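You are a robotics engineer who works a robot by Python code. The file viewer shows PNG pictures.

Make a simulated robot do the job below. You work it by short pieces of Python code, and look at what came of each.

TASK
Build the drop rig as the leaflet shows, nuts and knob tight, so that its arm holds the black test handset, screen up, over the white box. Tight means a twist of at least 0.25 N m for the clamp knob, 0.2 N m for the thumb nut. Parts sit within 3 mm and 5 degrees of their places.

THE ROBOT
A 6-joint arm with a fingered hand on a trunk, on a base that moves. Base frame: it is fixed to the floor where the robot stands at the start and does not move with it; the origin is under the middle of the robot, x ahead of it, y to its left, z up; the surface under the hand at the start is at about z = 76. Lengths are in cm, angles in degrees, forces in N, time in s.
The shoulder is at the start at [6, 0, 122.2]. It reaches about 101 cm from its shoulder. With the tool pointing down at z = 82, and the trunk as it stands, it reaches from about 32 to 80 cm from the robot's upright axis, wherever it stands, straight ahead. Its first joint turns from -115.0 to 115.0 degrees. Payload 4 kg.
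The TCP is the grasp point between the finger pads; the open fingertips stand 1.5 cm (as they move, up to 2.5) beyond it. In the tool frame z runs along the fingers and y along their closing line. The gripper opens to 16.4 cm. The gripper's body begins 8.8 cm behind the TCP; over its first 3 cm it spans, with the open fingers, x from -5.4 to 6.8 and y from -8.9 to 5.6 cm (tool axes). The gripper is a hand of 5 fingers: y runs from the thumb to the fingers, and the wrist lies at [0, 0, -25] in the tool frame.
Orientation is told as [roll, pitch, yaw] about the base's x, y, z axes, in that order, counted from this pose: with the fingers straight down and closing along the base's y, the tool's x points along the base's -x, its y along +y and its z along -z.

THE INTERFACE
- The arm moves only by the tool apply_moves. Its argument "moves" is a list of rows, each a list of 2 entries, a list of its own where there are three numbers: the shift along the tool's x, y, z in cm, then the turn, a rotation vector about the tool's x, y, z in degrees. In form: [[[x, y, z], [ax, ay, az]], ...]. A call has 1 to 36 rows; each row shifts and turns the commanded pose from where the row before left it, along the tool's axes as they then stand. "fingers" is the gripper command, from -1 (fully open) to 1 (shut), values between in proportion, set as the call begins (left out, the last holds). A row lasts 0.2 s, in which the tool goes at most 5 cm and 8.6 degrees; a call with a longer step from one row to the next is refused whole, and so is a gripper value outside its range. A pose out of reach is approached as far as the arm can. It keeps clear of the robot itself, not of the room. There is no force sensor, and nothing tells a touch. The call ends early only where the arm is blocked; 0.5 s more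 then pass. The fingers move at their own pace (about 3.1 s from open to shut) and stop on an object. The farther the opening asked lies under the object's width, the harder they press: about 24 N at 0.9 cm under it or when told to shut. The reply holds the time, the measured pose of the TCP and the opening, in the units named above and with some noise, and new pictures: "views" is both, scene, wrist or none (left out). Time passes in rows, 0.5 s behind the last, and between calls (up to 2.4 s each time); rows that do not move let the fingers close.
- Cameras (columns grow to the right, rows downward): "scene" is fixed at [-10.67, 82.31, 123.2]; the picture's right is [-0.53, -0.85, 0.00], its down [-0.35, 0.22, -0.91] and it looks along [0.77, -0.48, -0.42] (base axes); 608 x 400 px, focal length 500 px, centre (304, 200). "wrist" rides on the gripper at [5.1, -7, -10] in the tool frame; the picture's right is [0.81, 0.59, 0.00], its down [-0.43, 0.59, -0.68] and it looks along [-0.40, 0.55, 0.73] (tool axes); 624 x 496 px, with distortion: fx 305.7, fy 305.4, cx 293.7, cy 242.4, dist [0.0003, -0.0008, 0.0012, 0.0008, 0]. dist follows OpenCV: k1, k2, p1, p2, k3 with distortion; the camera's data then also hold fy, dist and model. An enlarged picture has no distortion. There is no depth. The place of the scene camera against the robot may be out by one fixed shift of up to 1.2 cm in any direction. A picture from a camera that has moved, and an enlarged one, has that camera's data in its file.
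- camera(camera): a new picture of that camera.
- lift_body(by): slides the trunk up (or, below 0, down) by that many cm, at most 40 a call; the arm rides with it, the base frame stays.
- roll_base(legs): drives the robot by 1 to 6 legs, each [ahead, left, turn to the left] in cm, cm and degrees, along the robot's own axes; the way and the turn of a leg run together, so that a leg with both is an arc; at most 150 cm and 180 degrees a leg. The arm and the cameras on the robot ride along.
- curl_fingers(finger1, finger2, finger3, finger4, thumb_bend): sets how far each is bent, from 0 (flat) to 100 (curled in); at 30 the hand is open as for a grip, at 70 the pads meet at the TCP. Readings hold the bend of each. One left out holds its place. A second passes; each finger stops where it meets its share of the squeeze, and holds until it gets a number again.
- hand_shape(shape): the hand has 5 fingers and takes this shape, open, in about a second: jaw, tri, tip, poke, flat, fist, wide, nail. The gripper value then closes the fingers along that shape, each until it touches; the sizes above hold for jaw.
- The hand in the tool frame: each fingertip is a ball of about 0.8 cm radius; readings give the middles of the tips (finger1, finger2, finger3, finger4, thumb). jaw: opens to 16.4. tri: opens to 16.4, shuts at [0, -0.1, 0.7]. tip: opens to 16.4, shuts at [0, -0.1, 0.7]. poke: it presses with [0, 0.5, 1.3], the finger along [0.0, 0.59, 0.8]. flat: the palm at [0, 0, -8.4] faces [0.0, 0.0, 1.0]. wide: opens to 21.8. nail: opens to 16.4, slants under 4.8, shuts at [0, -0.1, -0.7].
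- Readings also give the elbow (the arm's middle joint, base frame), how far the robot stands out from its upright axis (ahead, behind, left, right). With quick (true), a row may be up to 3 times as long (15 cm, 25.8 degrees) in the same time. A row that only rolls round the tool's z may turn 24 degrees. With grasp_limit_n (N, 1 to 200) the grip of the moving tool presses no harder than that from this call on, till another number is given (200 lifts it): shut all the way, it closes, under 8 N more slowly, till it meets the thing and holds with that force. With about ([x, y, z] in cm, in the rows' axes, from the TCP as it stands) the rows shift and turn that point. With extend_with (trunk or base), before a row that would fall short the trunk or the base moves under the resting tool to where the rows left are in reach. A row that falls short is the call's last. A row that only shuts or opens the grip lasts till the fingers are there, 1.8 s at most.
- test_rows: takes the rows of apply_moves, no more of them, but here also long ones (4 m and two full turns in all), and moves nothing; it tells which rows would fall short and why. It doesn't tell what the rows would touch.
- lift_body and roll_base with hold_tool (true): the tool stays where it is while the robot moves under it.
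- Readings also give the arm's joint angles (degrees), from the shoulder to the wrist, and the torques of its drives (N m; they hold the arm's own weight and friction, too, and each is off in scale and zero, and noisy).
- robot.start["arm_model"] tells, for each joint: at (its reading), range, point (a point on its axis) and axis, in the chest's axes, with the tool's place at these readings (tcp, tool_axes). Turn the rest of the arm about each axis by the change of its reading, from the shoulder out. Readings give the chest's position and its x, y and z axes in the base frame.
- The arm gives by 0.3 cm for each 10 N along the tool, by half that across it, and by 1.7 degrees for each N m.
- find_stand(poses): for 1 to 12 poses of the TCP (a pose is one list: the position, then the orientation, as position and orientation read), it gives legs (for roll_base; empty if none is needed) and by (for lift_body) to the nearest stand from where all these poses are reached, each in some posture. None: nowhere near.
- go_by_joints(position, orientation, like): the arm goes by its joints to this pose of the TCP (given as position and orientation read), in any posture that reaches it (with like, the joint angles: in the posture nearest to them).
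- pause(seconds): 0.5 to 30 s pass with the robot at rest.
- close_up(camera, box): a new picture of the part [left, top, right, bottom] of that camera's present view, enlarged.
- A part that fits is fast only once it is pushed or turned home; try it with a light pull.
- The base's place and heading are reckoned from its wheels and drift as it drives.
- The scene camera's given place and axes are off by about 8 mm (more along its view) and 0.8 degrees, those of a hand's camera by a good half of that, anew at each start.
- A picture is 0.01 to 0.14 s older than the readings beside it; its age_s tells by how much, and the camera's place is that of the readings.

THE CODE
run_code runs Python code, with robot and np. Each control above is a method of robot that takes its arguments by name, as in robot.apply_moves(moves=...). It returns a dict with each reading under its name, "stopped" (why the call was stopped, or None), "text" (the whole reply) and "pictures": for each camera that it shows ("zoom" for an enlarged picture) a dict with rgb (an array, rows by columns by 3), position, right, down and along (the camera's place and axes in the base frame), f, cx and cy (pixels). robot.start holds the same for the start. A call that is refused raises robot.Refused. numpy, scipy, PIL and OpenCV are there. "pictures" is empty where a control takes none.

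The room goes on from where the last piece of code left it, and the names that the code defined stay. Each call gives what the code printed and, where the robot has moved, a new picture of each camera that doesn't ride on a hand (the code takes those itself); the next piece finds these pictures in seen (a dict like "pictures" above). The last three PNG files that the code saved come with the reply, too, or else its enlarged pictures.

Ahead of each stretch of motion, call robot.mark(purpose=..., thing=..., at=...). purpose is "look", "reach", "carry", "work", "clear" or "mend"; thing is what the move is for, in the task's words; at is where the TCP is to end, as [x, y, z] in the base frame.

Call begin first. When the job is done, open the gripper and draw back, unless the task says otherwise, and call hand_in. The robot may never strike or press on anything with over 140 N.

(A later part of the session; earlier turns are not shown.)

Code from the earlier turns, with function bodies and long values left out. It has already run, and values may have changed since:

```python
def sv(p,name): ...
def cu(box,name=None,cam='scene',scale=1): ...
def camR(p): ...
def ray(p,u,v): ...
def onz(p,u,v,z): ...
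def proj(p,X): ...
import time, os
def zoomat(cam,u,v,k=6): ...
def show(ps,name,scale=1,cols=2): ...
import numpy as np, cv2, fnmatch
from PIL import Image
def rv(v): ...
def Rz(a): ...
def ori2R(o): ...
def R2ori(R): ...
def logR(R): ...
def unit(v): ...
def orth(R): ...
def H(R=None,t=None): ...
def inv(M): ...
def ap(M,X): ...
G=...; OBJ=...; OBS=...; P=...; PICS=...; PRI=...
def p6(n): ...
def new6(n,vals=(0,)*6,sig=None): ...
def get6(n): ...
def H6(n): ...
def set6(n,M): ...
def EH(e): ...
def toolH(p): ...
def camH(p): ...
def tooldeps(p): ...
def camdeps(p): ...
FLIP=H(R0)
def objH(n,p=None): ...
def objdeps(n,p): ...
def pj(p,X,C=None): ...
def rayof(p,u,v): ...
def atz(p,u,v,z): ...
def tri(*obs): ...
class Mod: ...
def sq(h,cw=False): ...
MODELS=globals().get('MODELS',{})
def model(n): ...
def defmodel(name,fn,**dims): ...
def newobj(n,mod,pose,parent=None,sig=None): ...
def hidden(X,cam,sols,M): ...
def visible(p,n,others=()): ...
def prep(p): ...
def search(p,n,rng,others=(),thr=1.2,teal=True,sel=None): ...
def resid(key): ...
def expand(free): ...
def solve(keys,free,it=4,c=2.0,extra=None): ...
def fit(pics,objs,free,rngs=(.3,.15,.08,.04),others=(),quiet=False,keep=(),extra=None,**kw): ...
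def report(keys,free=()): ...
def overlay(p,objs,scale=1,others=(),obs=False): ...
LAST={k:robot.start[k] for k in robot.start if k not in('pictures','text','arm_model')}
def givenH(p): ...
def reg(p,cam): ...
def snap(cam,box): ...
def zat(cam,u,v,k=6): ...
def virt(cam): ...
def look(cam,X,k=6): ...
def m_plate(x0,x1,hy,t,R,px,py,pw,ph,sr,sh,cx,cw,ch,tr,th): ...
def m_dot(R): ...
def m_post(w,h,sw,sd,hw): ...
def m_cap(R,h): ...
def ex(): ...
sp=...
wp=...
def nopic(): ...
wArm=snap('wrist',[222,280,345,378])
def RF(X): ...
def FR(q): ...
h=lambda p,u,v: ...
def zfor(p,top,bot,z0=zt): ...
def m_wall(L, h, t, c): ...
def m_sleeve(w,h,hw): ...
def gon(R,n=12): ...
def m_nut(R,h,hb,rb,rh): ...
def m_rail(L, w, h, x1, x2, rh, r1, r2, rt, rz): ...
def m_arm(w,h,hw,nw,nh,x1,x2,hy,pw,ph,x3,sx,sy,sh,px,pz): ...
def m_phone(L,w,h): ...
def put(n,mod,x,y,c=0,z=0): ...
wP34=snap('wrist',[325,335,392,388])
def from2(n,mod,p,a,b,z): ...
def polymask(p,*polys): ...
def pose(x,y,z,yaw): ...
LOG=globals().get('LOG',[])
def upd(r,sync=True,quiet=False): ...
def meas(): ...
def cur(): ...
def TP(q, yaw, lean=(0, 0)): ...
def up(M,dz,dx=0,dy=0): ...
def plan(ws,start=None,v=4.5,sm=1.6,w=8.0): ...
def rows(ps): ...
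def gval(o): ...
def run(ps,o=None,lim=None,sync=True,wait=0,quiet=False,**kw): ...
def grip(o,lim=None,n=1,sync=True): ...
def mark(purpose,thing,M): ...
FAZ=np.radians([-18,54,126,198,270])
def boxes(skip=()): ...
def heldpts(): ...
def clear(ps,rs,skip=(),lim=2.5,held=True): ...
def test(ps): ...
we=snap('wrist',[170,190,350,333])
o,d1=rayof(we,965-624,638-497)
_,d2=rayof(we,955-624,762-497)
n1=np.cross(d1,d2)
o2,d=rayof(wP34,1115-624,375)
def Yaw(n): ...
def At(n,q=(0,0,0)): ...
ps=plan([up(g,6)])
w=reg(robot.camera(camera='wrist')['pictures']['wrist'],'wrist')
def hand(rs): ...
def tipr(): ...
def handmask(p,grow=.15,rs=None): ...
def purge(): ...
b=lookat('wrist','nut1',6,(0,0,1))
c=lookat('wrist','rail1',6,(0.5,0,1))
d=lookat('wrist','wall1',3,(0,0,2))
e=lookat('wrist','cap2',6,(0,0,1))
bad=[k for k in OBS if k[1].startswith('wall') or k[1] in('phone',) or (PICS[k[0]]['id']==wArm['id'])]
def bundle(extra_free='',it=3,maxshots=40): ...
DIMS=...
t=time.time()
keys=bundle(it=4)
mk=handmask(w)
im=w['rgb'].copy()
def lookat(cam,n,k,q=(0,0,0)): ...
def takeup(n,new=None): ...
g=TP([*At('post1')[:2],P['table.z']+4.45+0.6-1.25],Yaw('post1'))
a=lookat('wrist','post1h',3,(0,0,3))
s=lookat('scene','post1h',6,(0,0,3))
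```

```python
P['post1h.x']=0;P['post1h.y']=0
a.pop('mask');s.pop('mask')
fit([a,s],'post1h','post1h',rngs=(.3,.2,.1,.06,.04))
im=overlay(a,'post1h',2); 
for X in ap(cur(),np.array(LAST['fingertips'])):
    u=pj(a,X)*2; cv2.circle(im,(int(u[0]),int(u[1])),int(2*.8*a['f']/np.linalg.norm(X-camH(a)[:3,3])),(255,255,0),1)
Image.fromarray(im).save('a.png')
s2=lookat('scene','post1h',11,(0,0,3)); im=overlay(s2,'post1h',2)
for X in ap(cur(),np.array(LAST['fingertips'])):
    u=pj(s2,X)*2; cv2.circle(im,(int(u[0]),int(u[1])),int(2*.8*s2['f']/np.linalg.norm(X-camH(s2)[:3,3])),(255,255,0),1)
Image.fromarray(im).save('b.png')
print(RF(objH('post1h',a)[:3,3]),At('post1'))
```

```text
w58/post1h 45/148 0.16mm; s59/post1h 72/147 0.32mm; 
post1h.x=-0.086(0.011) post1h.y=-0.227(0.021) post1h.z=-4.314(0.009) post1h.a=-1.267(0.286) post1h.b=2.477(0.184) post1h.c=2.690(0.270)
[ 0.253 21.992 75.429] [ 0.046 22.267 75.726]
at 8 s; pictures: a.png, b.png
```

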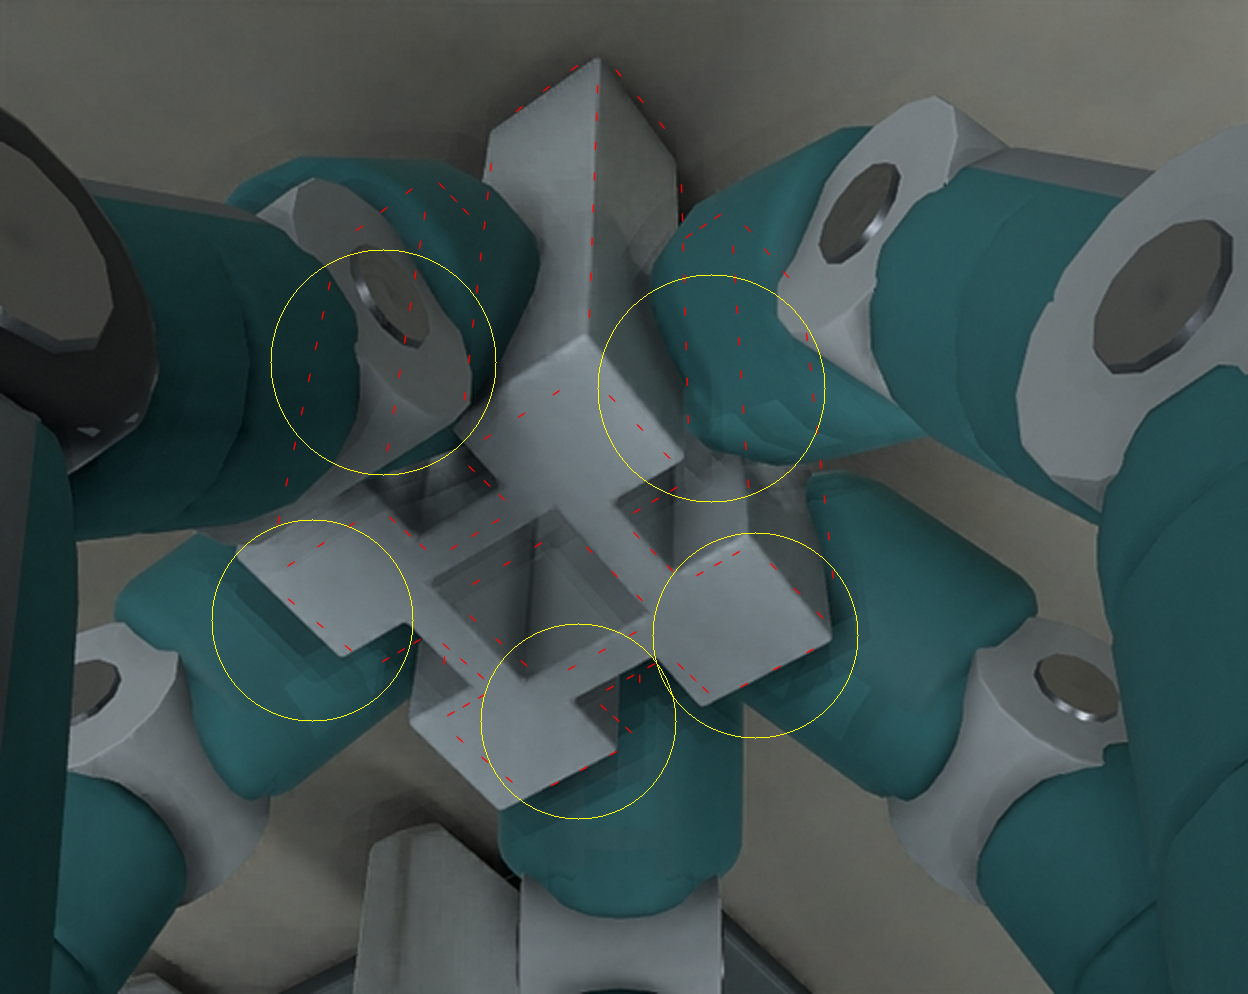

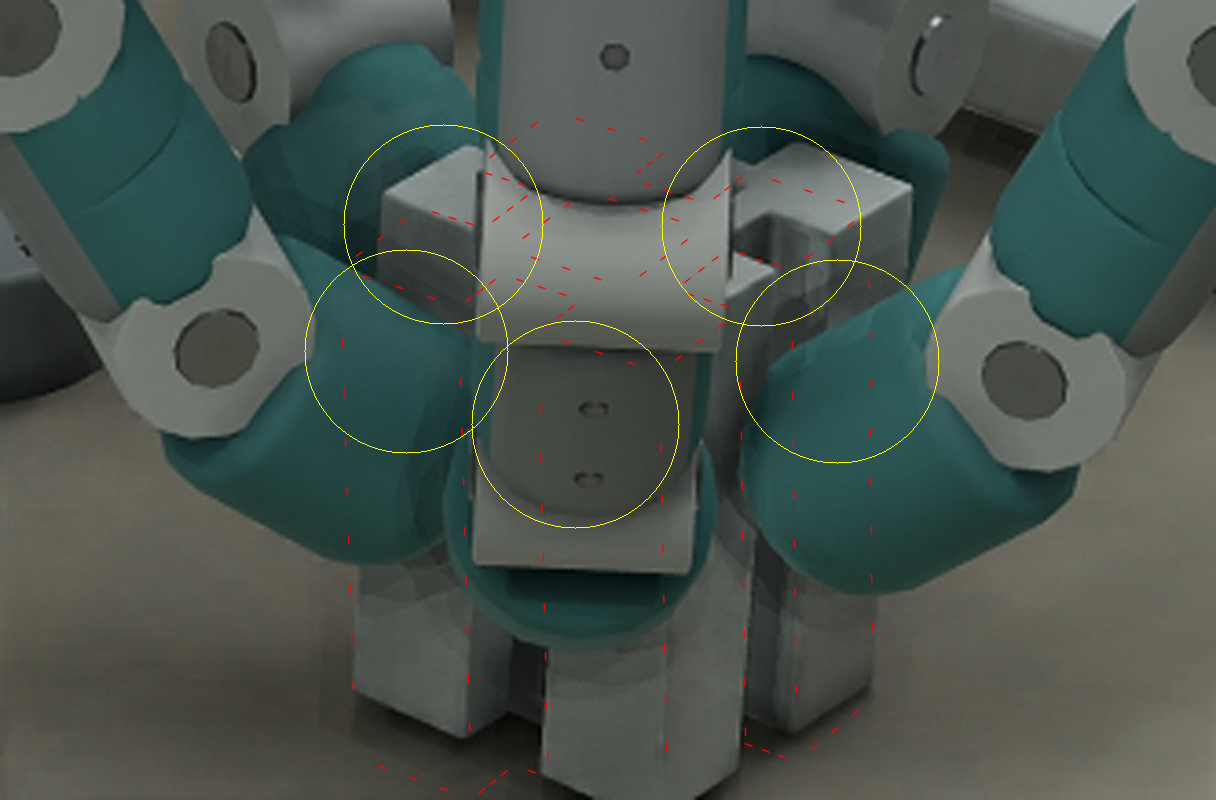

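```python
def ptfit(n,obs,free=None):
    def ex():
        return np.concatenate([pj(p,ap(objH(n,p),q))-np.array(uv) for p,q,uv in obs])
    solve([],free or n,it=8,extra=ex); print('ptfit',get6(n),abs(ex()).max())
A_=P['post_w']/2;h_=P['post_h']; hv=lambda u,v:(u/2,v/2)
ptfit('post1h',[(a,(-A_,-A_,h_),hv(587,335)),(a,(-A_,A_,h_),hv(831,638)),(a,(A_,A_,h_),hv(501,809)),(a,(A_,-A_,h_),hv(236,548)),(a,(-A_,-A_,0),hv(600,58)),
 (s2,(-A_,-A_,h_),hv(912,187)),(s2,(A_,A_,h_),hv(383,189)),(s2,(A_,A_,0),hv(353,690)),(s2,(-A_,-A_,0),hv(872,680))])
fit([a,s],'post1h','post1h',rngs=(.06,.04,.03))
print(RF(objH('post1h',a)[:3,3]),At('post1'))
show([overlay(a,'post1h'),overlay(s2,'post1h')],'a.png')
for l in LOG: print(l['time'],l['position'],l['orientation'],l['joint angles'],l['chest position'],l['chest axes'][2],l['trunk travel left (down, up)'])
```

```text
ptfit [-0.01  -0.292 -3.984  2.866 -0.278 -0.24 ] 2.2079886048896356
w58/post1h 72/147 0.08mm; s59/post1h 58/147 0.07mm; 
post1h.x=-0.004(0.010) post1h.y=-0.294(0.016) post1h.z=-3.973(0.008) post1h.a=2.671(0.214) post1h.b=-0.427(0.143) post1h.c=-0.077(0.212)
[ 0.331 21.924 75.77 ] [ 0.046 22.267 75.726]
2.1 [48.98, 53.06, 99.52] [-0.1, 0.0, 20.5] [-19.4, 22.8, 0.0, 117.4, -0.1, 39.9, -70.6] [8.0, 21.56, 122.08] [0.0008, 0.0021, 1.0] [-75.0, 24.0]
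4.9 [48.81, 38.92, 86.3] [0.0, 0.3, 20.0] [-3.2, 34.7, 0.0, 128.9, 0.3, 16.6, -86.5] [8.13, 21.45, 122.22] [0.0009, 0.0013, 1.0] [-75.0, 24.0]
6.1 [49.46, 39.05, 79.8] [-0.2, -0.4, 19.1] [-3.2, 45.9, 0.0, 124.3, -0.8, 9.5, -84.7] [8.16, 21.46, 122.22] [0.0012, 0.0015, 1.0] [-75.0, 24.0]
8.4 [49.45, 39.03, 79.8] [-0.2, -0.4, 19.1] [-3.2, 45.9, 0.0, 124.3, -0.8, 9.4, -84.7] [8.15, 21.46, 122.22] [0.0011, 0.0014, 1.0] [-75.0, 24.0]
at 8 s; pictures: a.png
```

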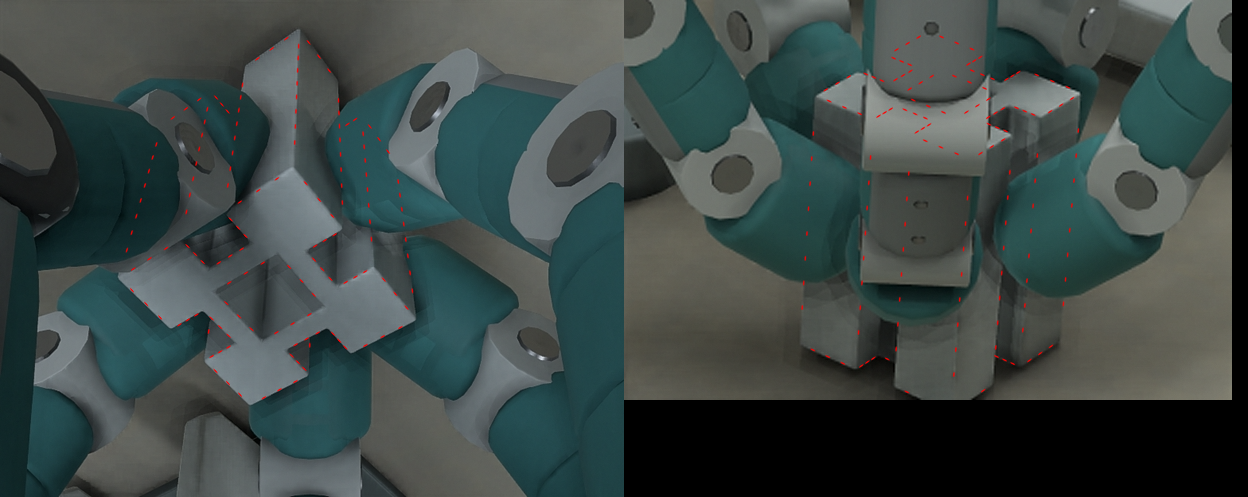

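```python
for k in [k for k in OBS if k[1]=='post1h']: OBS.pop(k)
def rigH(x,y,z,yaw=0): return objH('rig')@H(Rz(yaw),[x,y,z])
def toolfor(n,M): return M@inv(FLIP@H6(n))
def pinH(nm,z,yaw=0):
    sx,sy=dict(A=(1,1),B=(-1,1),C=(-1,-1),D=(1,-1))[nm]; return rigH(sx*P['plate_px'],sy*P['plate_py'],z,yaw)
G['cmd']=cur()
g=toolfor('post1h',pinH('B',6.6))
ps=plan([(up(G['cmd'],7),3.5),up(g,.8),(g,2)]); clear(ps,2.6)
mark('carry','corner post',g); run(ps)
r=robot.lift_body(by=-13,hold_tool=True); upd(r); print(r['chest position'])
a=lookat('wrist','post1h',2.6,(0,0,1.5)); s=lookat('scene','post1h',6,(0,0,-1))
show([overlay(a,'post1h rig'),overlay(s,'post1h rig')],'a.png')
```

```text
rows 8 clear {'table': (2.41, np.float64(0.0), 13), 'wall1': (1.59, np.float64(0.0), 18), 'held:table': (0.02, np.float64(0.0), 55), 'held:rig': (1.63, np.float64(8.0), 77)}
t10.5 RF[-9.1  11.56 87.97] yaw-0.3 dev[-0.24  0.08  0.07] rot[ 0.26  0.38 -0.37] open2.84 q[14, 27, 0, 142, -12, 11, -91] tq[0.44, -15.19, 0.35, -1.86, -0.07, 0.0, -0.12] 
t13.0 RF[-9.06 11.46 87.9 ] yaw-0.2 dev[ 0.07 -0.08 -0.07] rot[-0.09 -0.03  0.1 ] open2.88 q[14, 2, 0, 144, -4, 34, -100] tq[0.72, -9.67, 0.41, -5.19, -0.29, -0.17, 0.01] 
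[7.97, 21.26, 109.29]
at 13 s; pictures: scene, a.png
```

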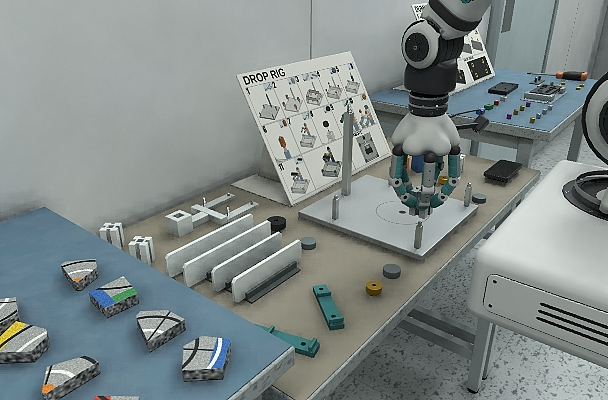

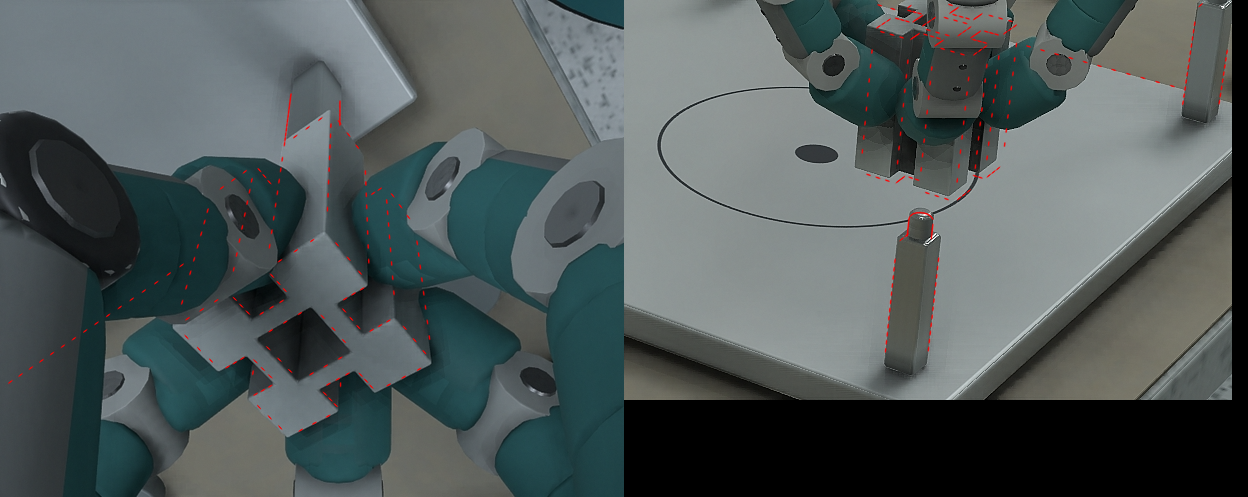

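```python
def loose(i=None,sp=.15,sr=.25):
    i=G['shot'] if i is None else i
    for k,sg in zip(p6('s%d'%i),[sp]*3+[sr]*3): PRI[k]=(0.,sg)
    return 's%d'%i
sh=loose()
b=lookat('wrist','rig',4,(-P['plate_px'],P['plate_py'],1)); c=lookat('wrist','post1h',4.5,(0,0,3.8)); s2=lookat('scene','post1h',9,(0,0,1.5))
for q in (a,c,s,s2): q.pop('mask')
P['plate_x0']=-10.87
k1=fit([a,c],'post1h','post1h',rngs=(.06,.04,.03))
k2=fit([s,s2],'post1h',sh,rngs=(.3,.2,.1,.06,.04),others='rig')
k3=fit([a,b],'rig',sh,rngs=(.15,.1,.06),others='post1h',keep=k2)
fit([a,b,c,s,s2],'post1h rig',sh+' post1h',rngs=(.06,.04,.03))
def rel(n,M=None):
    v=virt('scene'); X=inv(objH('rig') if M is None else M)@objH(n,v); new6('_');set6('_',X); return get6('_')
print('rel',rel('post1h',pinH('B',0)))
show([overlay(b,'post1h rig',obs=True),overlay(s2,'post1h rig',obs=True)],'a.png')
```

```text
w61/post1h 72/147 0.05mm; w64/post1h 62/128 0.03mm; 
post1h.x=-0.040(0.025) post1h.y=-0.383(0.027) post1h.z=-3.873(0.025) post1h.a=2.387(0.225) post1h.b=-0.176(0.220) post1h.c=-0.172(0.167)
s62/post1h 57/141 0.17mm; s65/post1h 49/147 0.16mm; 
s6.x=0.012(0.085) s6.y=0.047(0.088) s6.z=-0.018(0.054) s6.a=-0.165(0.181) s6.b=0.120(0.174) s6.c=0.138(0.222)
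w61/rig 17/34 0.05mm; w63/rig 15/18 0.06mm; 
s6.x=0.036(0.019) s6.y=0.020(0.020) s6.z=-0.035(0.013) s6.a=-0.120(0.175) s6.b=0.035(0.143) s6.c=0.168(0.220)
w61/post1h 72/147 0.04mm; w61/rig 17/34 0.04mm; w63/post1h 16/66 0.08mm; w63/rig 15/18 0.05mm; w64/post1h 62/127 0.04mm; s62/post1h 56/141 0.22mm; s62/rig 70/76 0.06mm; s65/post1h 47/147 0.14mm; s65/rig 22/32 0.15mm; 
s6.x=0.032(0.020) s6.y=0.017(0.025) s6.z=-0.047(0.026) s6.a=-0.012(0.192) s6.b=-0.029(0.151) s6.c=0.130(0.225) post1h.x=-0.048(0.016) post1h.y=-0.395(0.019) post1h.z=-3.866(0.021) post1h.a=2.289(0.168) post1h.b=-0.119(0.139) post1h.c=-0.203(0.143)
rel [-0.183 -0.017  6.663 -0.132  0.558 -0.267]
at 13 s; pictures: a.png
```

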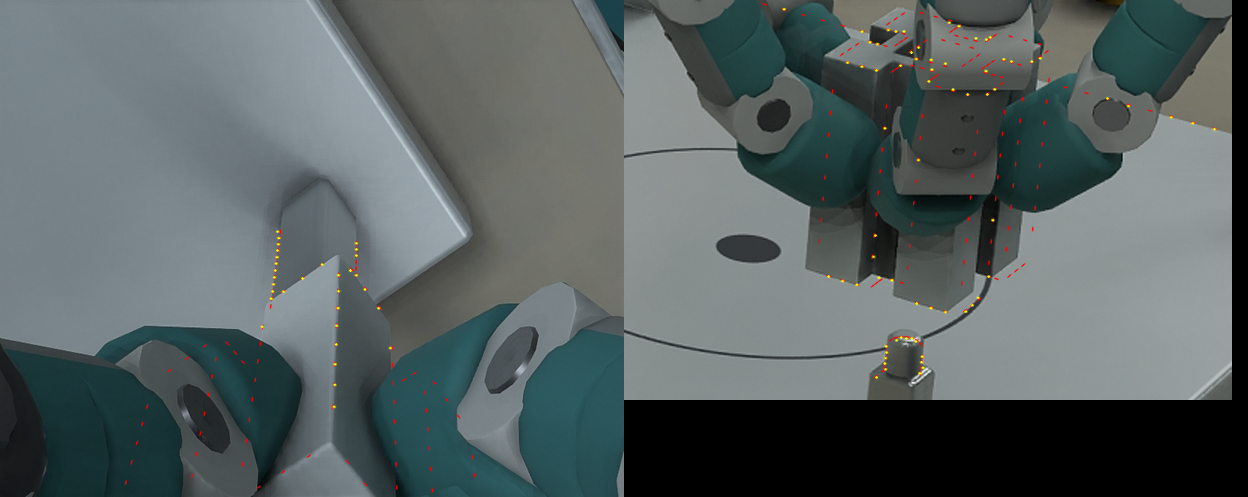

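```python
src5=r'''
def grads(p):
    if 'g' not in p:
        b=prep(p); gx=cv2.Sobel(b,cv2.CV_32F,1,0)/8; gy=cv2.Sobel(b,cv2.CV_32F,0,1)/8
        p['g']=((gx*gx).mean(2),(gx*gy).mean(2),(gy*gy).mean(2))
    return p['g']
def purge():
    for p in PICS:
        for k in ('blur','teal','g'): p.pop(k,None)
def shiftsearch(p,n,rng=.6,others=(),sel=None):
    i,off,uv,t,sc=visible(p,n,others)
    if sel is not None:
        q=sel(model(n).A[i]); i,uv,t,sc=i[q],uv[q],t[q],sc[q]
    h,w=p['rgb'].shape[:2]; ui=uv.astype(int)
    if 'mask' in p:
        q=~p['mask'][ui[:,1],ui[:,0]]; i,ui,t,sc=i[q],ui[q],t[q],sc[q]
    if len(i)<5: return np.zeros(2),0,0
    R=int(rng/np.median(sc))+1; g=[np.pad(x,R+1) for x in grads(p)]; Sc=np.zeros((2*R+1,2*R+1))
    for (u,v),tt,ww in zip(ui,t,model(n).A[i,14]):
        sl=(slice(v+1,v+2*R+2),slice(u+1,u+2*R+2)); a,b=-tt[1],tt[0]
        gn=a*a*g[0][sl]+2*a*b*g[1][sl]+b*b*g[2][sl]; gt=g[0][sl]+g[2][sl]-gn
        Sc+=ww*np.minimum(np.sqrt(np.maximum(gn-6*gt,0)),5)
    Sc=cv2.GaussianBlur(Sc,(0,0),1.5); j=np.unravel_index(Sc.argmax(),Sc.shape)
    return np.array([j[1]-R,j[0]-R],float),Sc.max()/len(i),np.median(sc)
def coarse(items,free,rng=.6,others=(),sel=None,sig=None):
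    others=others.split() if isinstance(others,str) else list(others); tg=[]
    for p,n in items:
        d,q,sc=shiftsearch(p,n,rng,others,sel)
        if q==0: continue
        i=visible(p,n,others)[0]; c=model(n).A[i,:3].mean(0); tg.append((p,n,c,pj(p,ap(objH(n,p),c))+d,sc)); print('shift',p['cam'],n,(d*sc).round(2),'q%.1f'%q,end='; ')
    fr=expand(free); v0=np.array([P[k] for k in fr])
    solve([],free,it=4,extra=lambda:np.concatenate([(pj(p,ap(objH(n,p),c))-uv)*sc/.02 for p,n,c,uv,sc in tg]+[(np.array([P[k] for k in fr])-v0)/(sig or rng)])); print()
def m_plate(x0,x1,hy,t,R,px,py,pw,ph,sr,sh,cx,cw,ch,tr,th):
    m=Mod(); m.box(x0,x1,-hy,hy,-t,0,n=40,nv=1,r=.15,wb=0,wv=0,crease=False)
    for sx in (-1,1):
        for sy in (-1,1):
            x,y=sx*px,sy*py
            m.box(x-pw/2,x+pw/2,y-pw/2,y+pw/2,-.1,ph,n=2,nv=12,r=.1,wb=0,crease=False)
            m.cyl(x,y,sr,ph-.1,ph+sh,n=16,nv=4,r=.15,wb=0,crease=False)
    m.box(cx-cw/2,cx+cw/2,-cw/2,cw/2,-.1,ch,n=3,nv=40,r=.15,wb=0,crease=False)
    m.cyl(cx,0,tr,ch-.1,ch+th,n=12,nv=0,r=.12,wb=0,wv=0,crease=False)
    # appended: ends of the plate's edges, feet of the pins
    Z=[0,0,1]; r=.15
    for sx,x in ((-1,x0+r),(1,x1-r)):
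        for sy in (-1,1):
            y=sy*(hy-r); m.seg([x,y,-r],[x-sx*3,y,-r],[0,sy,0],Z,8,r,3); m.seg([x,y,-r],[x,y-sy*3,-r],[sx,0,0],Z,8,r,3)
    return m
'''
open('vis5.py','w').write(src5); exec(src5)
MODELS['plate']=(m_plate,MODELS['plate'][1])
low=lambda A:A[:,2]<1.6
new6(sh,sig=(.15,.15,.15,.25,.25,.25))
for q in (s,s2): q['mask']=handmask(q,.3)
P['plate_sh']=.8;P['plate_ph']=4.4
fit([s2,sp[1],wp[1]],'rig','plate_sh plate_ph',rngs=(.06,.04),sel=lambda A:(A[:,2]>4.2)&(A[:,2]<6))
coarse([(s2,'post1h')],sh+':xyz',.5)
k2=fit([s,s2],'post1h',sh,rngs=(.06,.04),others='rig')
k3=fit([a,b],'rig',sh,rngs=(.2,.1,.06),others='post1h',keep=k2)
report(k2)
show([overlay(b,'post1h rig',obs=True),overlay(s2,'post1h rig',obs=True)],'a.png')
```

```text
s65/rig 18/18 0.03mm; s8/rig 18/18 0.04mm; w16/rig 18/18 0.08mm; 
plate_sh=0.759(0.024) plate_ph=4.375(0.022)
shift scene post1h [-0.27 -0.02] q2.6; 
s62/post1h 34/140 0.05mm; s65/post1h 35/147 0.04mm; 
s6.x=0.186(0.083) s6.y=0.174(0.084) s6.z=-0.005(0.057) s6.a=0.010(0.230) s6.b=-0.023(0.236) s6.c=0.023(0.208)
w61/rig 25/41 0.08mm; w63/rig 23/26 0.09mm; 
s6.x=0.163(0.021) s6.y=0.227(0.020) s6.z=0.013(0.015) s6.a=-0.274(0.127) s6.b=0.342(0.157) s6.c=-0.009(0.206)
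s62/post1h 34/140 0.06mm; s65/post1h 35/147 0.07mm;
at 13 s; pictures: a.png
```

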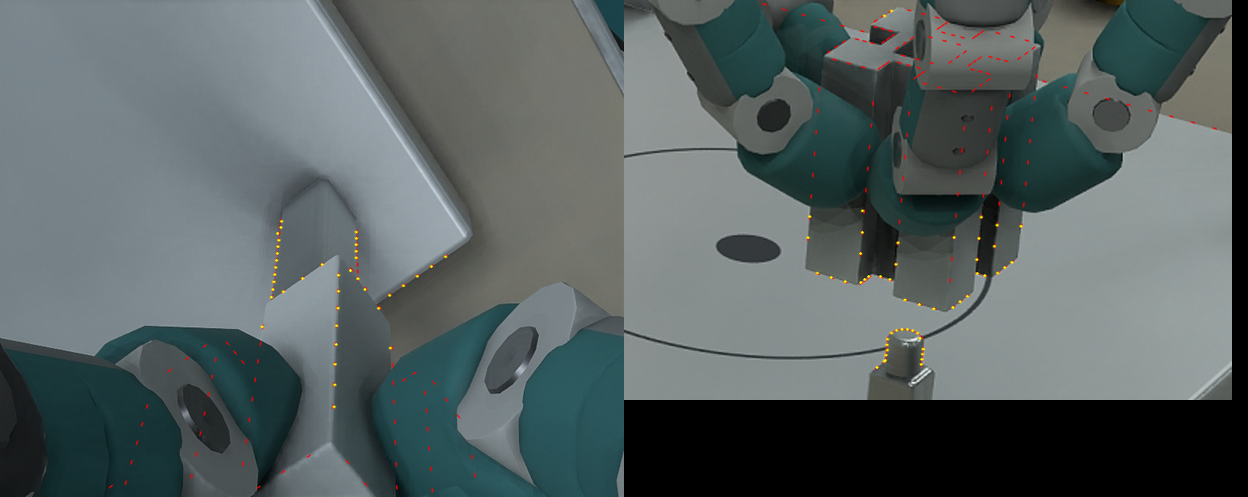

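```python
for l in LOG: print(l['time'],l['position'],l['orientation'],l['robot x, y, heading'],l['chest position'],l['chest axes'][0],l['chest axes'][2],l['trunk travel left (down, up)'],l['elbow'])
AM=robot.start['arm_model']
def fk(q):
    M=np.eye(4)
    for j in range(7):
        ax=np.array(AM['axis'][j],float)
        if not ax.any(): continue
        R=rv(unit(ax)*(q[j]-AM['at'][j])); c=np.array(AM['point'][j]); M=M@H(R,c-R@c)
    return M@H(orth(np.array(AM['tool_axes'],float).T),AM['tcp'])
for l in LOG:
    C=H(orth(np.array(l['chest axes']).T),l['chest position']); M=C@fk(l['joint angles']); print(M[:3,3]-l['position'],logR(M[:3,:3]@ori2R(l['orientation']).T))
nopic()
```

```text
2.1 [48.98, 53.06, 99.52] [-0.1, 0.0, 20.5] [7.63, 21.36, 20.5] [8.0, 21.56, 122.08] [0.9367, 0.35, -0.0015] [0.0008, 0.0021, 1.0] [-75.0, 24.0] [26.98, 34.44, 153.17]
4.9 [48.81, 38.92, 86.3] [0.0, 0.3, 20.0] [7.64, 21.36, 20.5] [8.13, 21.45, 122.22] [0.9368, 0.3499, -0.0013] [0.0009, 0.0013, 1.0] [-75.0, 24.0] [35.1, 32.81, 148.97]
6.1 [49.46, 39.05, 79.8] [-0.2, -0.4, 19.1] [7.64, 21.36, 20.5] [8.16, 21.46, 122.22] [0.9368, 0.3498, -0.0016] [0.0012, 0.0015, 1.0] [-75.0, 24.0] [39.43, 34.38, 143.92]
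8.4 [49.45, 39.03, 79.8] [-0.2, -0.4, 19.1] [7.64, 21.36, 20.5] [8.15, 21.46, 122.22] [0.9368, 0.3498, -0.0015] [0.0011, 0.0014, 1.0] [-75.0, 24.0] [39.43, 34.38, 143.92]
10.5 [44.15, 25.81, 87.97] [-2.3, 0.7, 19.7] [7.64, 21.36, 20.5] [8.05, 21.3, 122.17] [0.9368, 0.3499, -0.0011] [0.0009, 0.0008, 1.0] [-75.0, 24.0] [33.0, 25.5, 151.76]
13.0 [44.22, 25.73, 87.9] [-2.4, 0.7, 19.8] [7.64, 21.36, 20.5] [7.97, 21.26, 109.29] [0.9368, 0.3498, -0.0005] [0.0003, 0.0008, 1.0] [-62.0, 37.0] [18.47, 23.95, 144.44]
[-0.065 -0.092  0.026] [-0.036  0.08   0.066]
[-0.044 -0.137  0.06 ] [ 0.13  -0.052 -0.107]
[-0.136 -0.133  0.022] [0.075 0.143 0.064]
[-0.092 -0.092  0.028] [0.12  0.047 0.065]
[-0.006 -0.219 -0.068] [0.089 0.011 0.047]
[-0.149 -0.286  0.131] [ 0.106 -0.019 -0.082]
at 13 s; pictures: z.png
```

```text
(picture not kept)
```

```python
def upd(r,sync=False,quiet=False):
    for k in r:
        if k not in('pictures','text'): LAST[k]=r[k]
    G['shot']+=1; new6('s%d'%G['shot'],sig=(.1,.1,.1,.15,.15,.15))
    M=meas(); dv=M[:3,3]-G['cmd'][:3,3]; dr=logR(M[:3,:3]@G['cmd'][:3,:3].T); Q=Rz(-P['rig.c'])
    LOG.append(dict(LAST,dv=dv,dr=dr,shot=G['shot'],cmd=G['cmd'].copy()))
    if not quiet: print('t%.1f RF%s yaw%.1f dev%s rot%s open%.2f q%s tq%s %s'%(r['time'],RF(M[:3,3]).round(2),R2ori(M[:3,:3])[2]-P['rig.c'],(Q@dv).round(2),(Q@dr).round(2),r['opening'],np.round(r['joint angles']).astype(int).tolist(),r['joint torques'],r['stopped'] or ''))
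    if r['stopped']: print(r['text'])
    if sync or r['stopped']: G['cmd']=M
    return r
for i in range(G['shot']+1): loose(i,.1,.15)
keys=fit([a,b,c,s,s2],'post1h rig',sh+' post1h',rngs=(.06,.04,.03))
print('rel',rel('post1h',pinH('B',0)))
def aim(n,M):
    # commanded pose that brings the held part n to M, keeping the present error of the arm
    return G['cmd']@inv(cur())@toolfor(n,M)
G['cmd']=cur()
g=aim('post1h',pinH('B',4.65)); run(plan([(g,1.0)],sm=1),sync=False)
def check(n,tgt,objs='rig',free=None,first=True,rng=.4,wk=4,sk=9,q=(0,0,1),qt=None,wq=None,hf=None,extra_s=(),extra_w=()):
    sh='s%d'%G['shot']
    ws=[lookat('wrist',n,wk,wq or (0,0,-.5)),lookat('wrist',n,4.5,qt or (0,0,3.8))]; ss=[lookat('scene',n,sk,q)]
    for p in ws: p.pop('mask')
    for p in ss: p['mask']=handmask(p,.3)
    return ws,ss,sh
ws,ss,sh=check('post1h',None,q=(0,0,.5))
for k in [k for k in OBS if k[1]=='post1h']: OBS.pop(k)
fit(ws,'post1h','post1h',rngs=(.05,.03))
coarse([(ss[0],'post1h'),(ws[0],'rig')],sh+':xyz',.4,others='post1h rig')
fit(ws+ss,'post1h rig',sh+' post1h',rngs=(.08,.05,.03))
print('rel',rel('post1h',pinH('B',0)))
show([overlay(ws[0],'post1h rig',obs=True),overlay(ss[0],'post1h rig',obs=True)],'a.png')
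```

```text
w61/post1h 72/147 0.06mm; w61/rig 27/43 0.08mm; w63/post1h 16/66 0.12mm; w63/rig 25/28 0.08mm; w64/post1h 61/128 0.04mm; s62/post1h 34/140 0.05mm; s62/rig 68/77 0.05mm; s65/post1h 35/147 0.06mm; s65/rig 20/33 0.04mm; 
s6.x=0.127(0.018) s6.y=0.178(0.023) s6.z=0.061(0.026) s6.a=-0.126(0.106) s6.b=0.167(0.119) s6.c=0.016(0.139) post1h.x=-0.006(0.015) post1h.y=-0.353(0.019) post1h.z=-3.903(0.021) post1h.a=2.520(0.178) post1h.b=-0.417(0.137) post1h.c=-0.300(0.143)
rel [-0.014  0.141  6.733  0.06   0.482 -0.474]
t14.0 RF[-9.18 11.43 85.7 ] yaw0.2 dev[-0.28 -0.02 -0.18] rot[ 0.12 -0.32 -0.09] open2.92 q[14, 5, 0, 145, -5, 29, -100] tq[0.13, -11.31, 0.51, -4.51, -0.25, -0.17, 0.0] 
w66/post1h 53/112 0.05mm; w67/post1h 59/126 0.03mm; 
post1h.x=-0.048(0.025) post1h.y=-0.405(0.024) post1h.z=-3.857(0.025) post1h.a=2.320(0.211) post1h.b=-0.034(0.223) post1h.c=-0.372(0.171)
shift scene post1h [-0.33 -0.14] q2.5; shift wrist rig [ 0.09 -0.21] q3.1; 
w66/post1h 53/112 0.06mm; w66/rig 10/18 0.04mm; w67/post1h 59/127 0.03mm; w67/rig 1/3 0.03mm; s68/post1h 34/112 0.06mm; s68/rig 23/23 0.04mm; 
s7.x=0.258(0.022) s7.y=0.168(0.025) s7.z=0.105(0.030) s7.a=-0.004(0.139) s7.b=0.009(0.137) s7.c=-0.042(0.096) post1h.x=-0.029(0.020) post1h.y=-0.389(0.021) post1h.z=-3.871(0.023) post1h.a=2.403(0.197) post1h.b=-0.187(0.185) post1h.c=-0.384(0.160)
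rel [ 0.021  0.024  4.609  0.002 -0.077 -0.22 ]
at 14 s; pictures: scene, a.png
```

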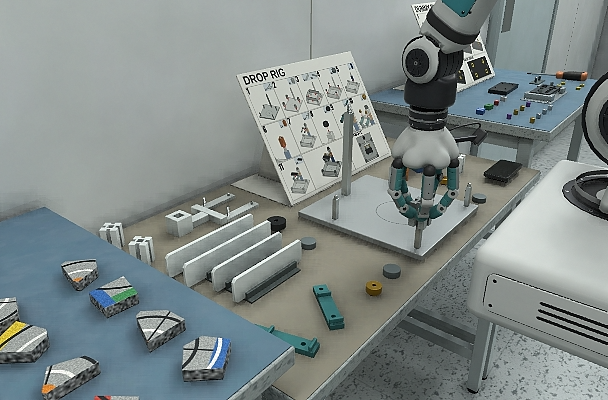

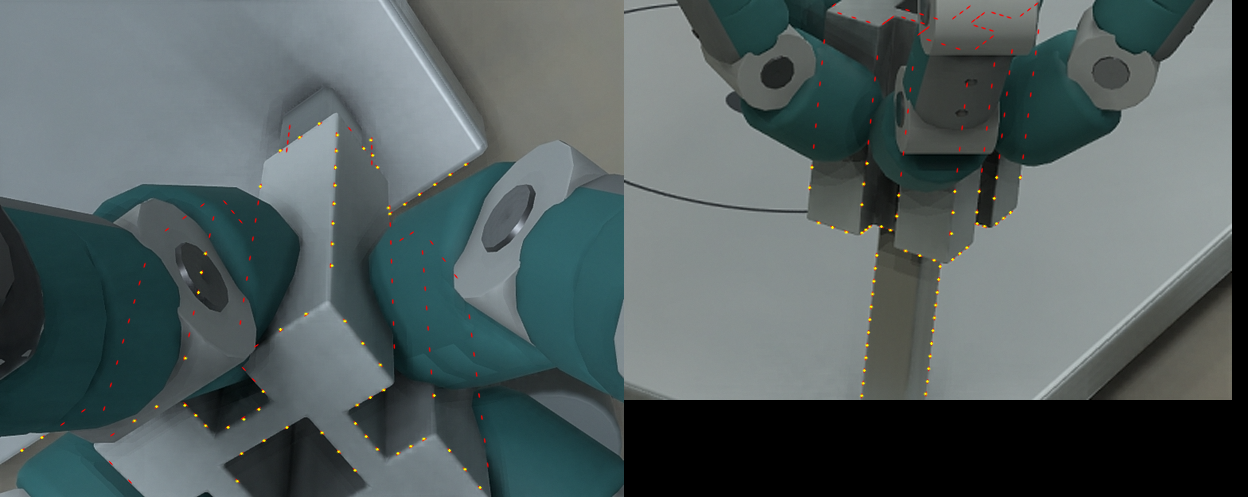

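```python
def setshot(M,sig=None):
    # prior of this shot: the tool is at M
    T=H(ori2R(LAST['orientation']),LAST['position']); X=inv(EH(G['epoch']))@M; N=H(X[:3,:3]@T[:3,:3].T,X[:3,3]-T[:3,3]); s='s%d'%G['shot']; set6(s,N); v=get6(s); new6(s,v,sig or (.1,.1,.1,.15,.15,.15))
def go(ws,o=None,lim=None,wait=0,sm=1.6,v=4.5,w=8.0,rs=None,skip=(),quiet=False,**kw):
    ps=plan(ws,sm=sm,v=v,w=w)
    if rs is not None: clear(ps,rs,skip)
    r=run(ps,o=o,lim=lim,wait=wait,sync=False,quiet=quiet,**kw); setshot(G['cmd']); return r
def grip(o,lim=None,n=1):
    r=run([G['cmd']],o=o,lim=lim,wait=n,sync=False); setshot(G['cmd']); return r
def sh(): return 's%d'%G['shot']
def trkerr():
    M=cur(); Q=Rz(-P['rig.c']); print('true-cmd',(Q@(M[:3,3]-G['cmd'][:3,3])).round(3),(Q@logR(M[:3,:3]@G['cmd'][:3,:3].T)).round(2),'true-read',(Q@(M[:3,3]-meas()[:3,3])).round(2))
G['cmd']=cur()
go([(aim('post1h',pinH('B',2.6)),.7)],sm=1)
s=lookat('scene','post1h',9,(0,0,1)); s['mask']=handmask(s,.3)
a=lookat('wrist','post1h',4.5,(0,0,3.8)); a.pop('mask')
show([overlay(a,'post1h rig'),overlay(s,'post1h rig')],'a.png')
```

```text
t15.1 RF[-9.15 11.29 83.63] yaw0.6 dev[-0.26 -0.18 -0.17] rot[-0.2   0.01  0.22] open2.93 q[14, 9, 0, 145, -6, 26, -100] tq[1.05, -11.92, 0.48, -4.34, -0.14, -0.42, -0.11]
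at 15 s; pictures: scene, a.png
```

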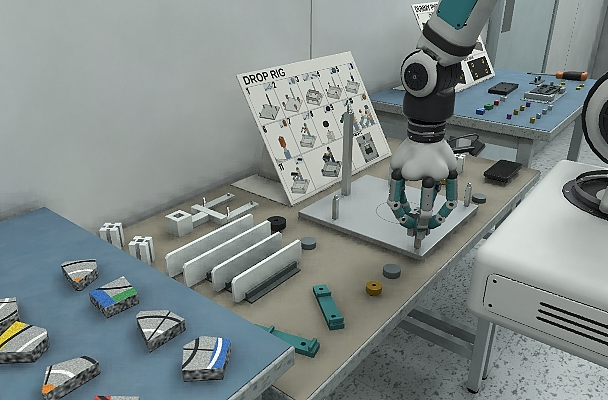

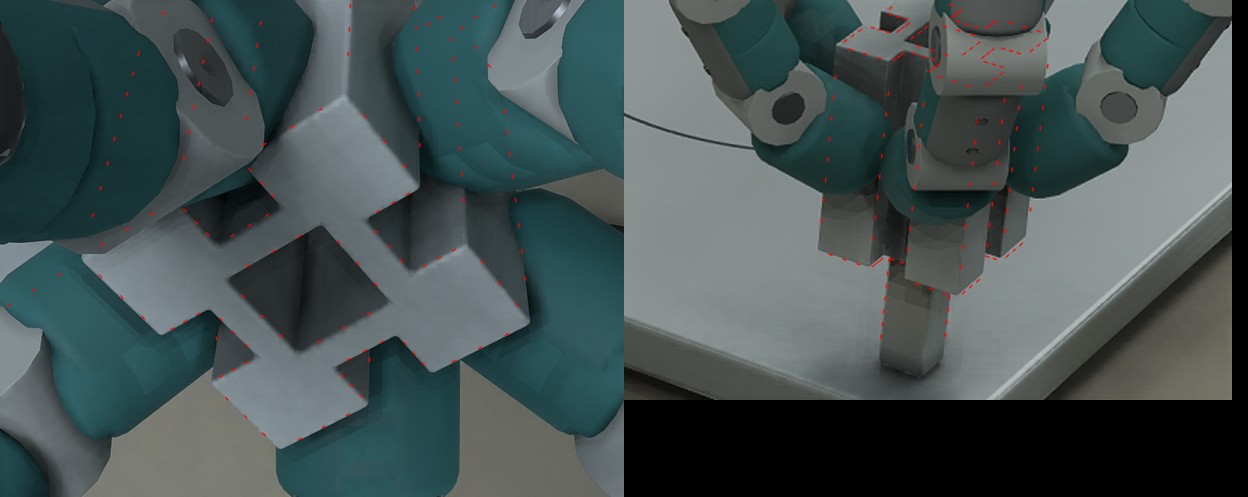

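```python
go([(aim('post1h',pinH('B',0.5)),1.0),(aim('post1h',pinH('B',-0.2)),.5)],sm=1)
s=lookat('scene','post1h',9,(0,0,1.5)); s['mask']=handmask(s,.3)
a=lookat('wrist','post1h',4.5,(0,0,3.8)); a.pop('mask')
show([overlay(a,'post1h rig'),overlay(s,'post1h rig')],'a.png')
```

```text
t16.3 RF[-9.11 11.28 81.12] yaw0.6 dev[-0.22 -0.2   0.12] rot[0.   0.01 0.22] open2.93 q[15, 14, 0, 145, -7, 21, -98] tq[1.08, -11.63, 0.39, -4.37, -0.33, -0.92, -0.17]
at 16 s; pictures: scene, a.png
```

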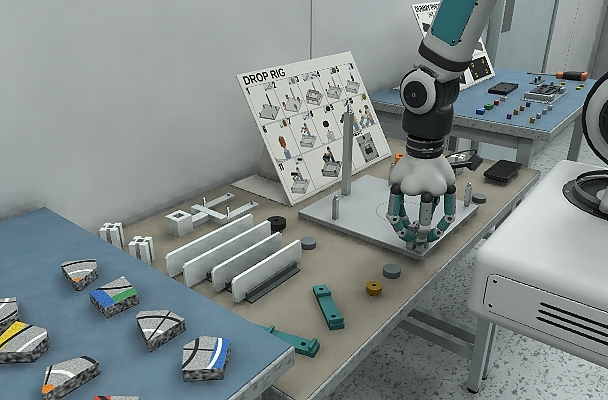

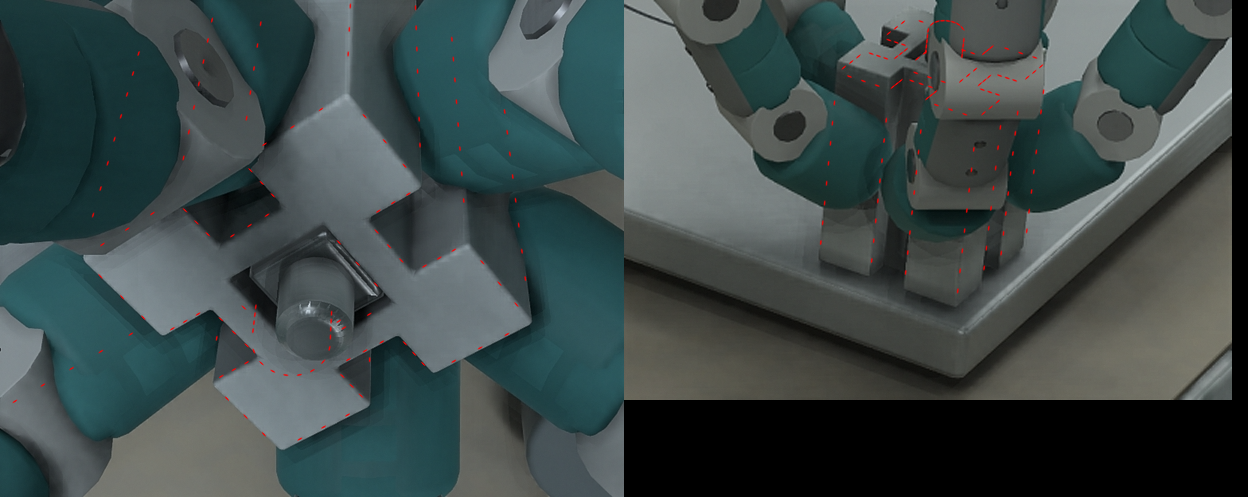

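```python
def setdown(n,new,M=None,free='xyzc'):
    M=objH(n,virt('scene')) if M is None else M
    OBJ[n]['ghost']=True; OBJ[new]=dict(model=OBJ[n]['model'],parent='rig',free=free); new6(new); set6(new,inv(objH('rig'))@M); return new
newobj('postB','post',[-P['plate_px'],P['plate_py'],0,0,0,0],'rig'); OBJ['postB']['free']='xyzc'
fit([s],'postB','postB:z',rngs=(.2,.1,.05)); 
show([overlay(s,'postB',1.5,obs=True)],'a.png')
```

```text
s71/postB 39/147 0.19mm; 
postB.z=0.077(0.012)
at 16 s; pictures: a.png
```

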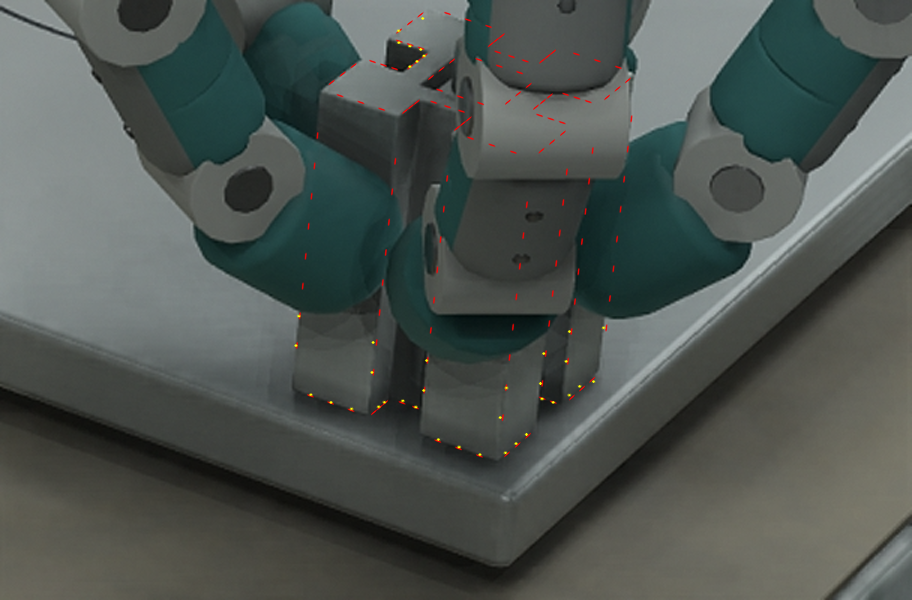

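```python
src6=r'''
def statics(): return [n for n,o in OBJ.items() if o['model'] not in(None,'dot') and not o.get('ghost')]
def fullv(cam):
    v=virt(cam); v['rgb']=np.zeros((400,608,3) if cam=='scene' else (496,624,3),np.uint8); return v
def autolook(cam,n,sel=None,kmax=6,grow=.25,minpts=8,pad=1.25):
    v=fullv(cam); i,off,uv,t,sc=visible(v,n,statics())
    if len(i)==0: return None
    q=~handmask(v,grow)[uv[:,1].astype(int),uv[:,0].astype(int)]
    if sel is not None: q&=sel(model(n).A[i])
    if q.sum()<minpts: return None
    uv=uv[q]; lo,hi=uv.min(0),uv.max(0); h,w=v['rgb'].shape[:2]; m=.5/np.median(sc)
    k=max(min(kmax,w/((hi-lo)[0]+2*m),h/((hi-lo)[1]+2*m)),1); p=zat(cam,*(lo+hi)/2,k); p['mask']=handmask(p,grow); return p
def near(c,r): return lambda A:np.linalg.norm(A[:,:2]-np.array(c),axis=1)<r
def rigviews(cam='wrist'):
    px,py=P['plate_px'],P['plate_py']; out=[]
    for c in [(px,py),(-px,py),(-px,-py),(px,-py),(P['plate_cx'],0)]:
        p=autolook(cam,'rig',near(c,4.5 if c[1] else 2),minpts=12)
        if p is not None: out.append((p,'rig'))
    p=autolook(cam,'dot',minpts=24)
    if p is not None: out.append((p,'dot'))
    return out
def fitl(items,free,rngs=(.15,.08,.04),quiet=False,keep=(),**kw):
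    keys=[(p['id'],n) for p,n in items]; st=statics()
    for rng in rngs:
        for p,n in items: search(p,n,rng,st,**dict(dict(teal=OBJ[n]['model']!='rail'),**kw))
        solve(keys+[k for k in keep if k not in keys],free,it=3,c=max(2.0,rng*30))
    if not quiet: report(keys,free)
    return keys
def views(objs,cam='wrist',**kw):
    out=[]
    for n in objs.split():
        if n=='rig': out+=rigviews(cam); continue
        p=autolook(cam,n,**kw)
        if p is not None: out.append((p,n))
    return out
def showl(items,name='a.png',cols=2,scale=1,obs=True):
    st=statics(); show([overlay(p,[n],1,st,obs) for p,n in items],name,scale,cols)
def keysof(*ns): return [k for k in OBS if k[1] in ns]
def drop(*ns):
    for k in keysof(*ns): OBS.pop(k)
def fix():
    trkerr(); G['cmd']=cur()
'''
open('vis6.py','w').write(src6); exec(src6)
drop('postB'); OBJ['post1h']['ghost']=True; P['postB.z']=0
for k in [k for k in OBS if k[1]=='rig' and PICS[k[0]]['shot']>=7]: OBS.pop(k)
drop('post1h')
mark('clear','corner post',up(G['cmd'],7))
grip(5.6,n=2)
g=TP([*At('post2')[:2],P['table.z']+4.4],Yaw('post2'))@H(None,[0,.3,0])
mark('reach','second corner post',g)
go([(up(G['cmd'],7.5),3),up(g,8.5),(up(g,5.5),3)],o=6.0,rs=3.7)
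it=views('post2 blue orange cap4 nut2 cap3'); print([n for p,n in it])
coarse([x for x in it if x[1]=='post2'],sh()+':xyz',.5)
fitl(it,sh()); trkerr(); showl(it,cols=3,scale=.7)
```

```text
t18.3 RF[-9.06 11.22 81.08] yaw0.7 dev[-0.17 -0.26  0.08] rot[-0.1   0.01  0.32] open5.67 q[15, 14, 0, 145, -7, 20, -98] tq[0.6, -12.6, 0.52, -3.44, -0.18, -0.05, -0.07] 
rows 15 clear {'rig': (1.68, np.float64(0.0), 34), 'postB': (0.7, np.float64(0.0), 34)}
t21.9 RF[  2.16 -31.42  85.62] yaw7.5 dev[ 0.2  -0.39 -0.01] rot[-0.04  0.3   0.27] open6.08 q[52, 49, 0, 74, 0, 57, -149] tq[0.59, -26.4, 0.61, -7.04, -0.19, -0.23, 0.0] 
['post2', 'blue', 'orange', 'nut2', 'cap3']
shift wrist post2 [ 0.51 -0.22] q2.6; 
w73/post2 130/151 0.04mm; w74/blue 120/158 0.23mm; w75/orange 53/131 0.08mm; w76/nut2 26/78 0.20mm; w77/cap3 14/81 0.07mm; 
s11.x=0.227(0.004) s11.y=0.421(0.006) s11.z=0.064(0.008) s11.a=0.106(0.044) s11.b=0.075(0.026) s11.c=-0.072(0.014)
true-cmd [ 0.559 -0.07   0.058] [0.09 0.33 0.2 ] true-read [0.36 0.32 0.06]
at 22 s; pictures: scene, a.png
```

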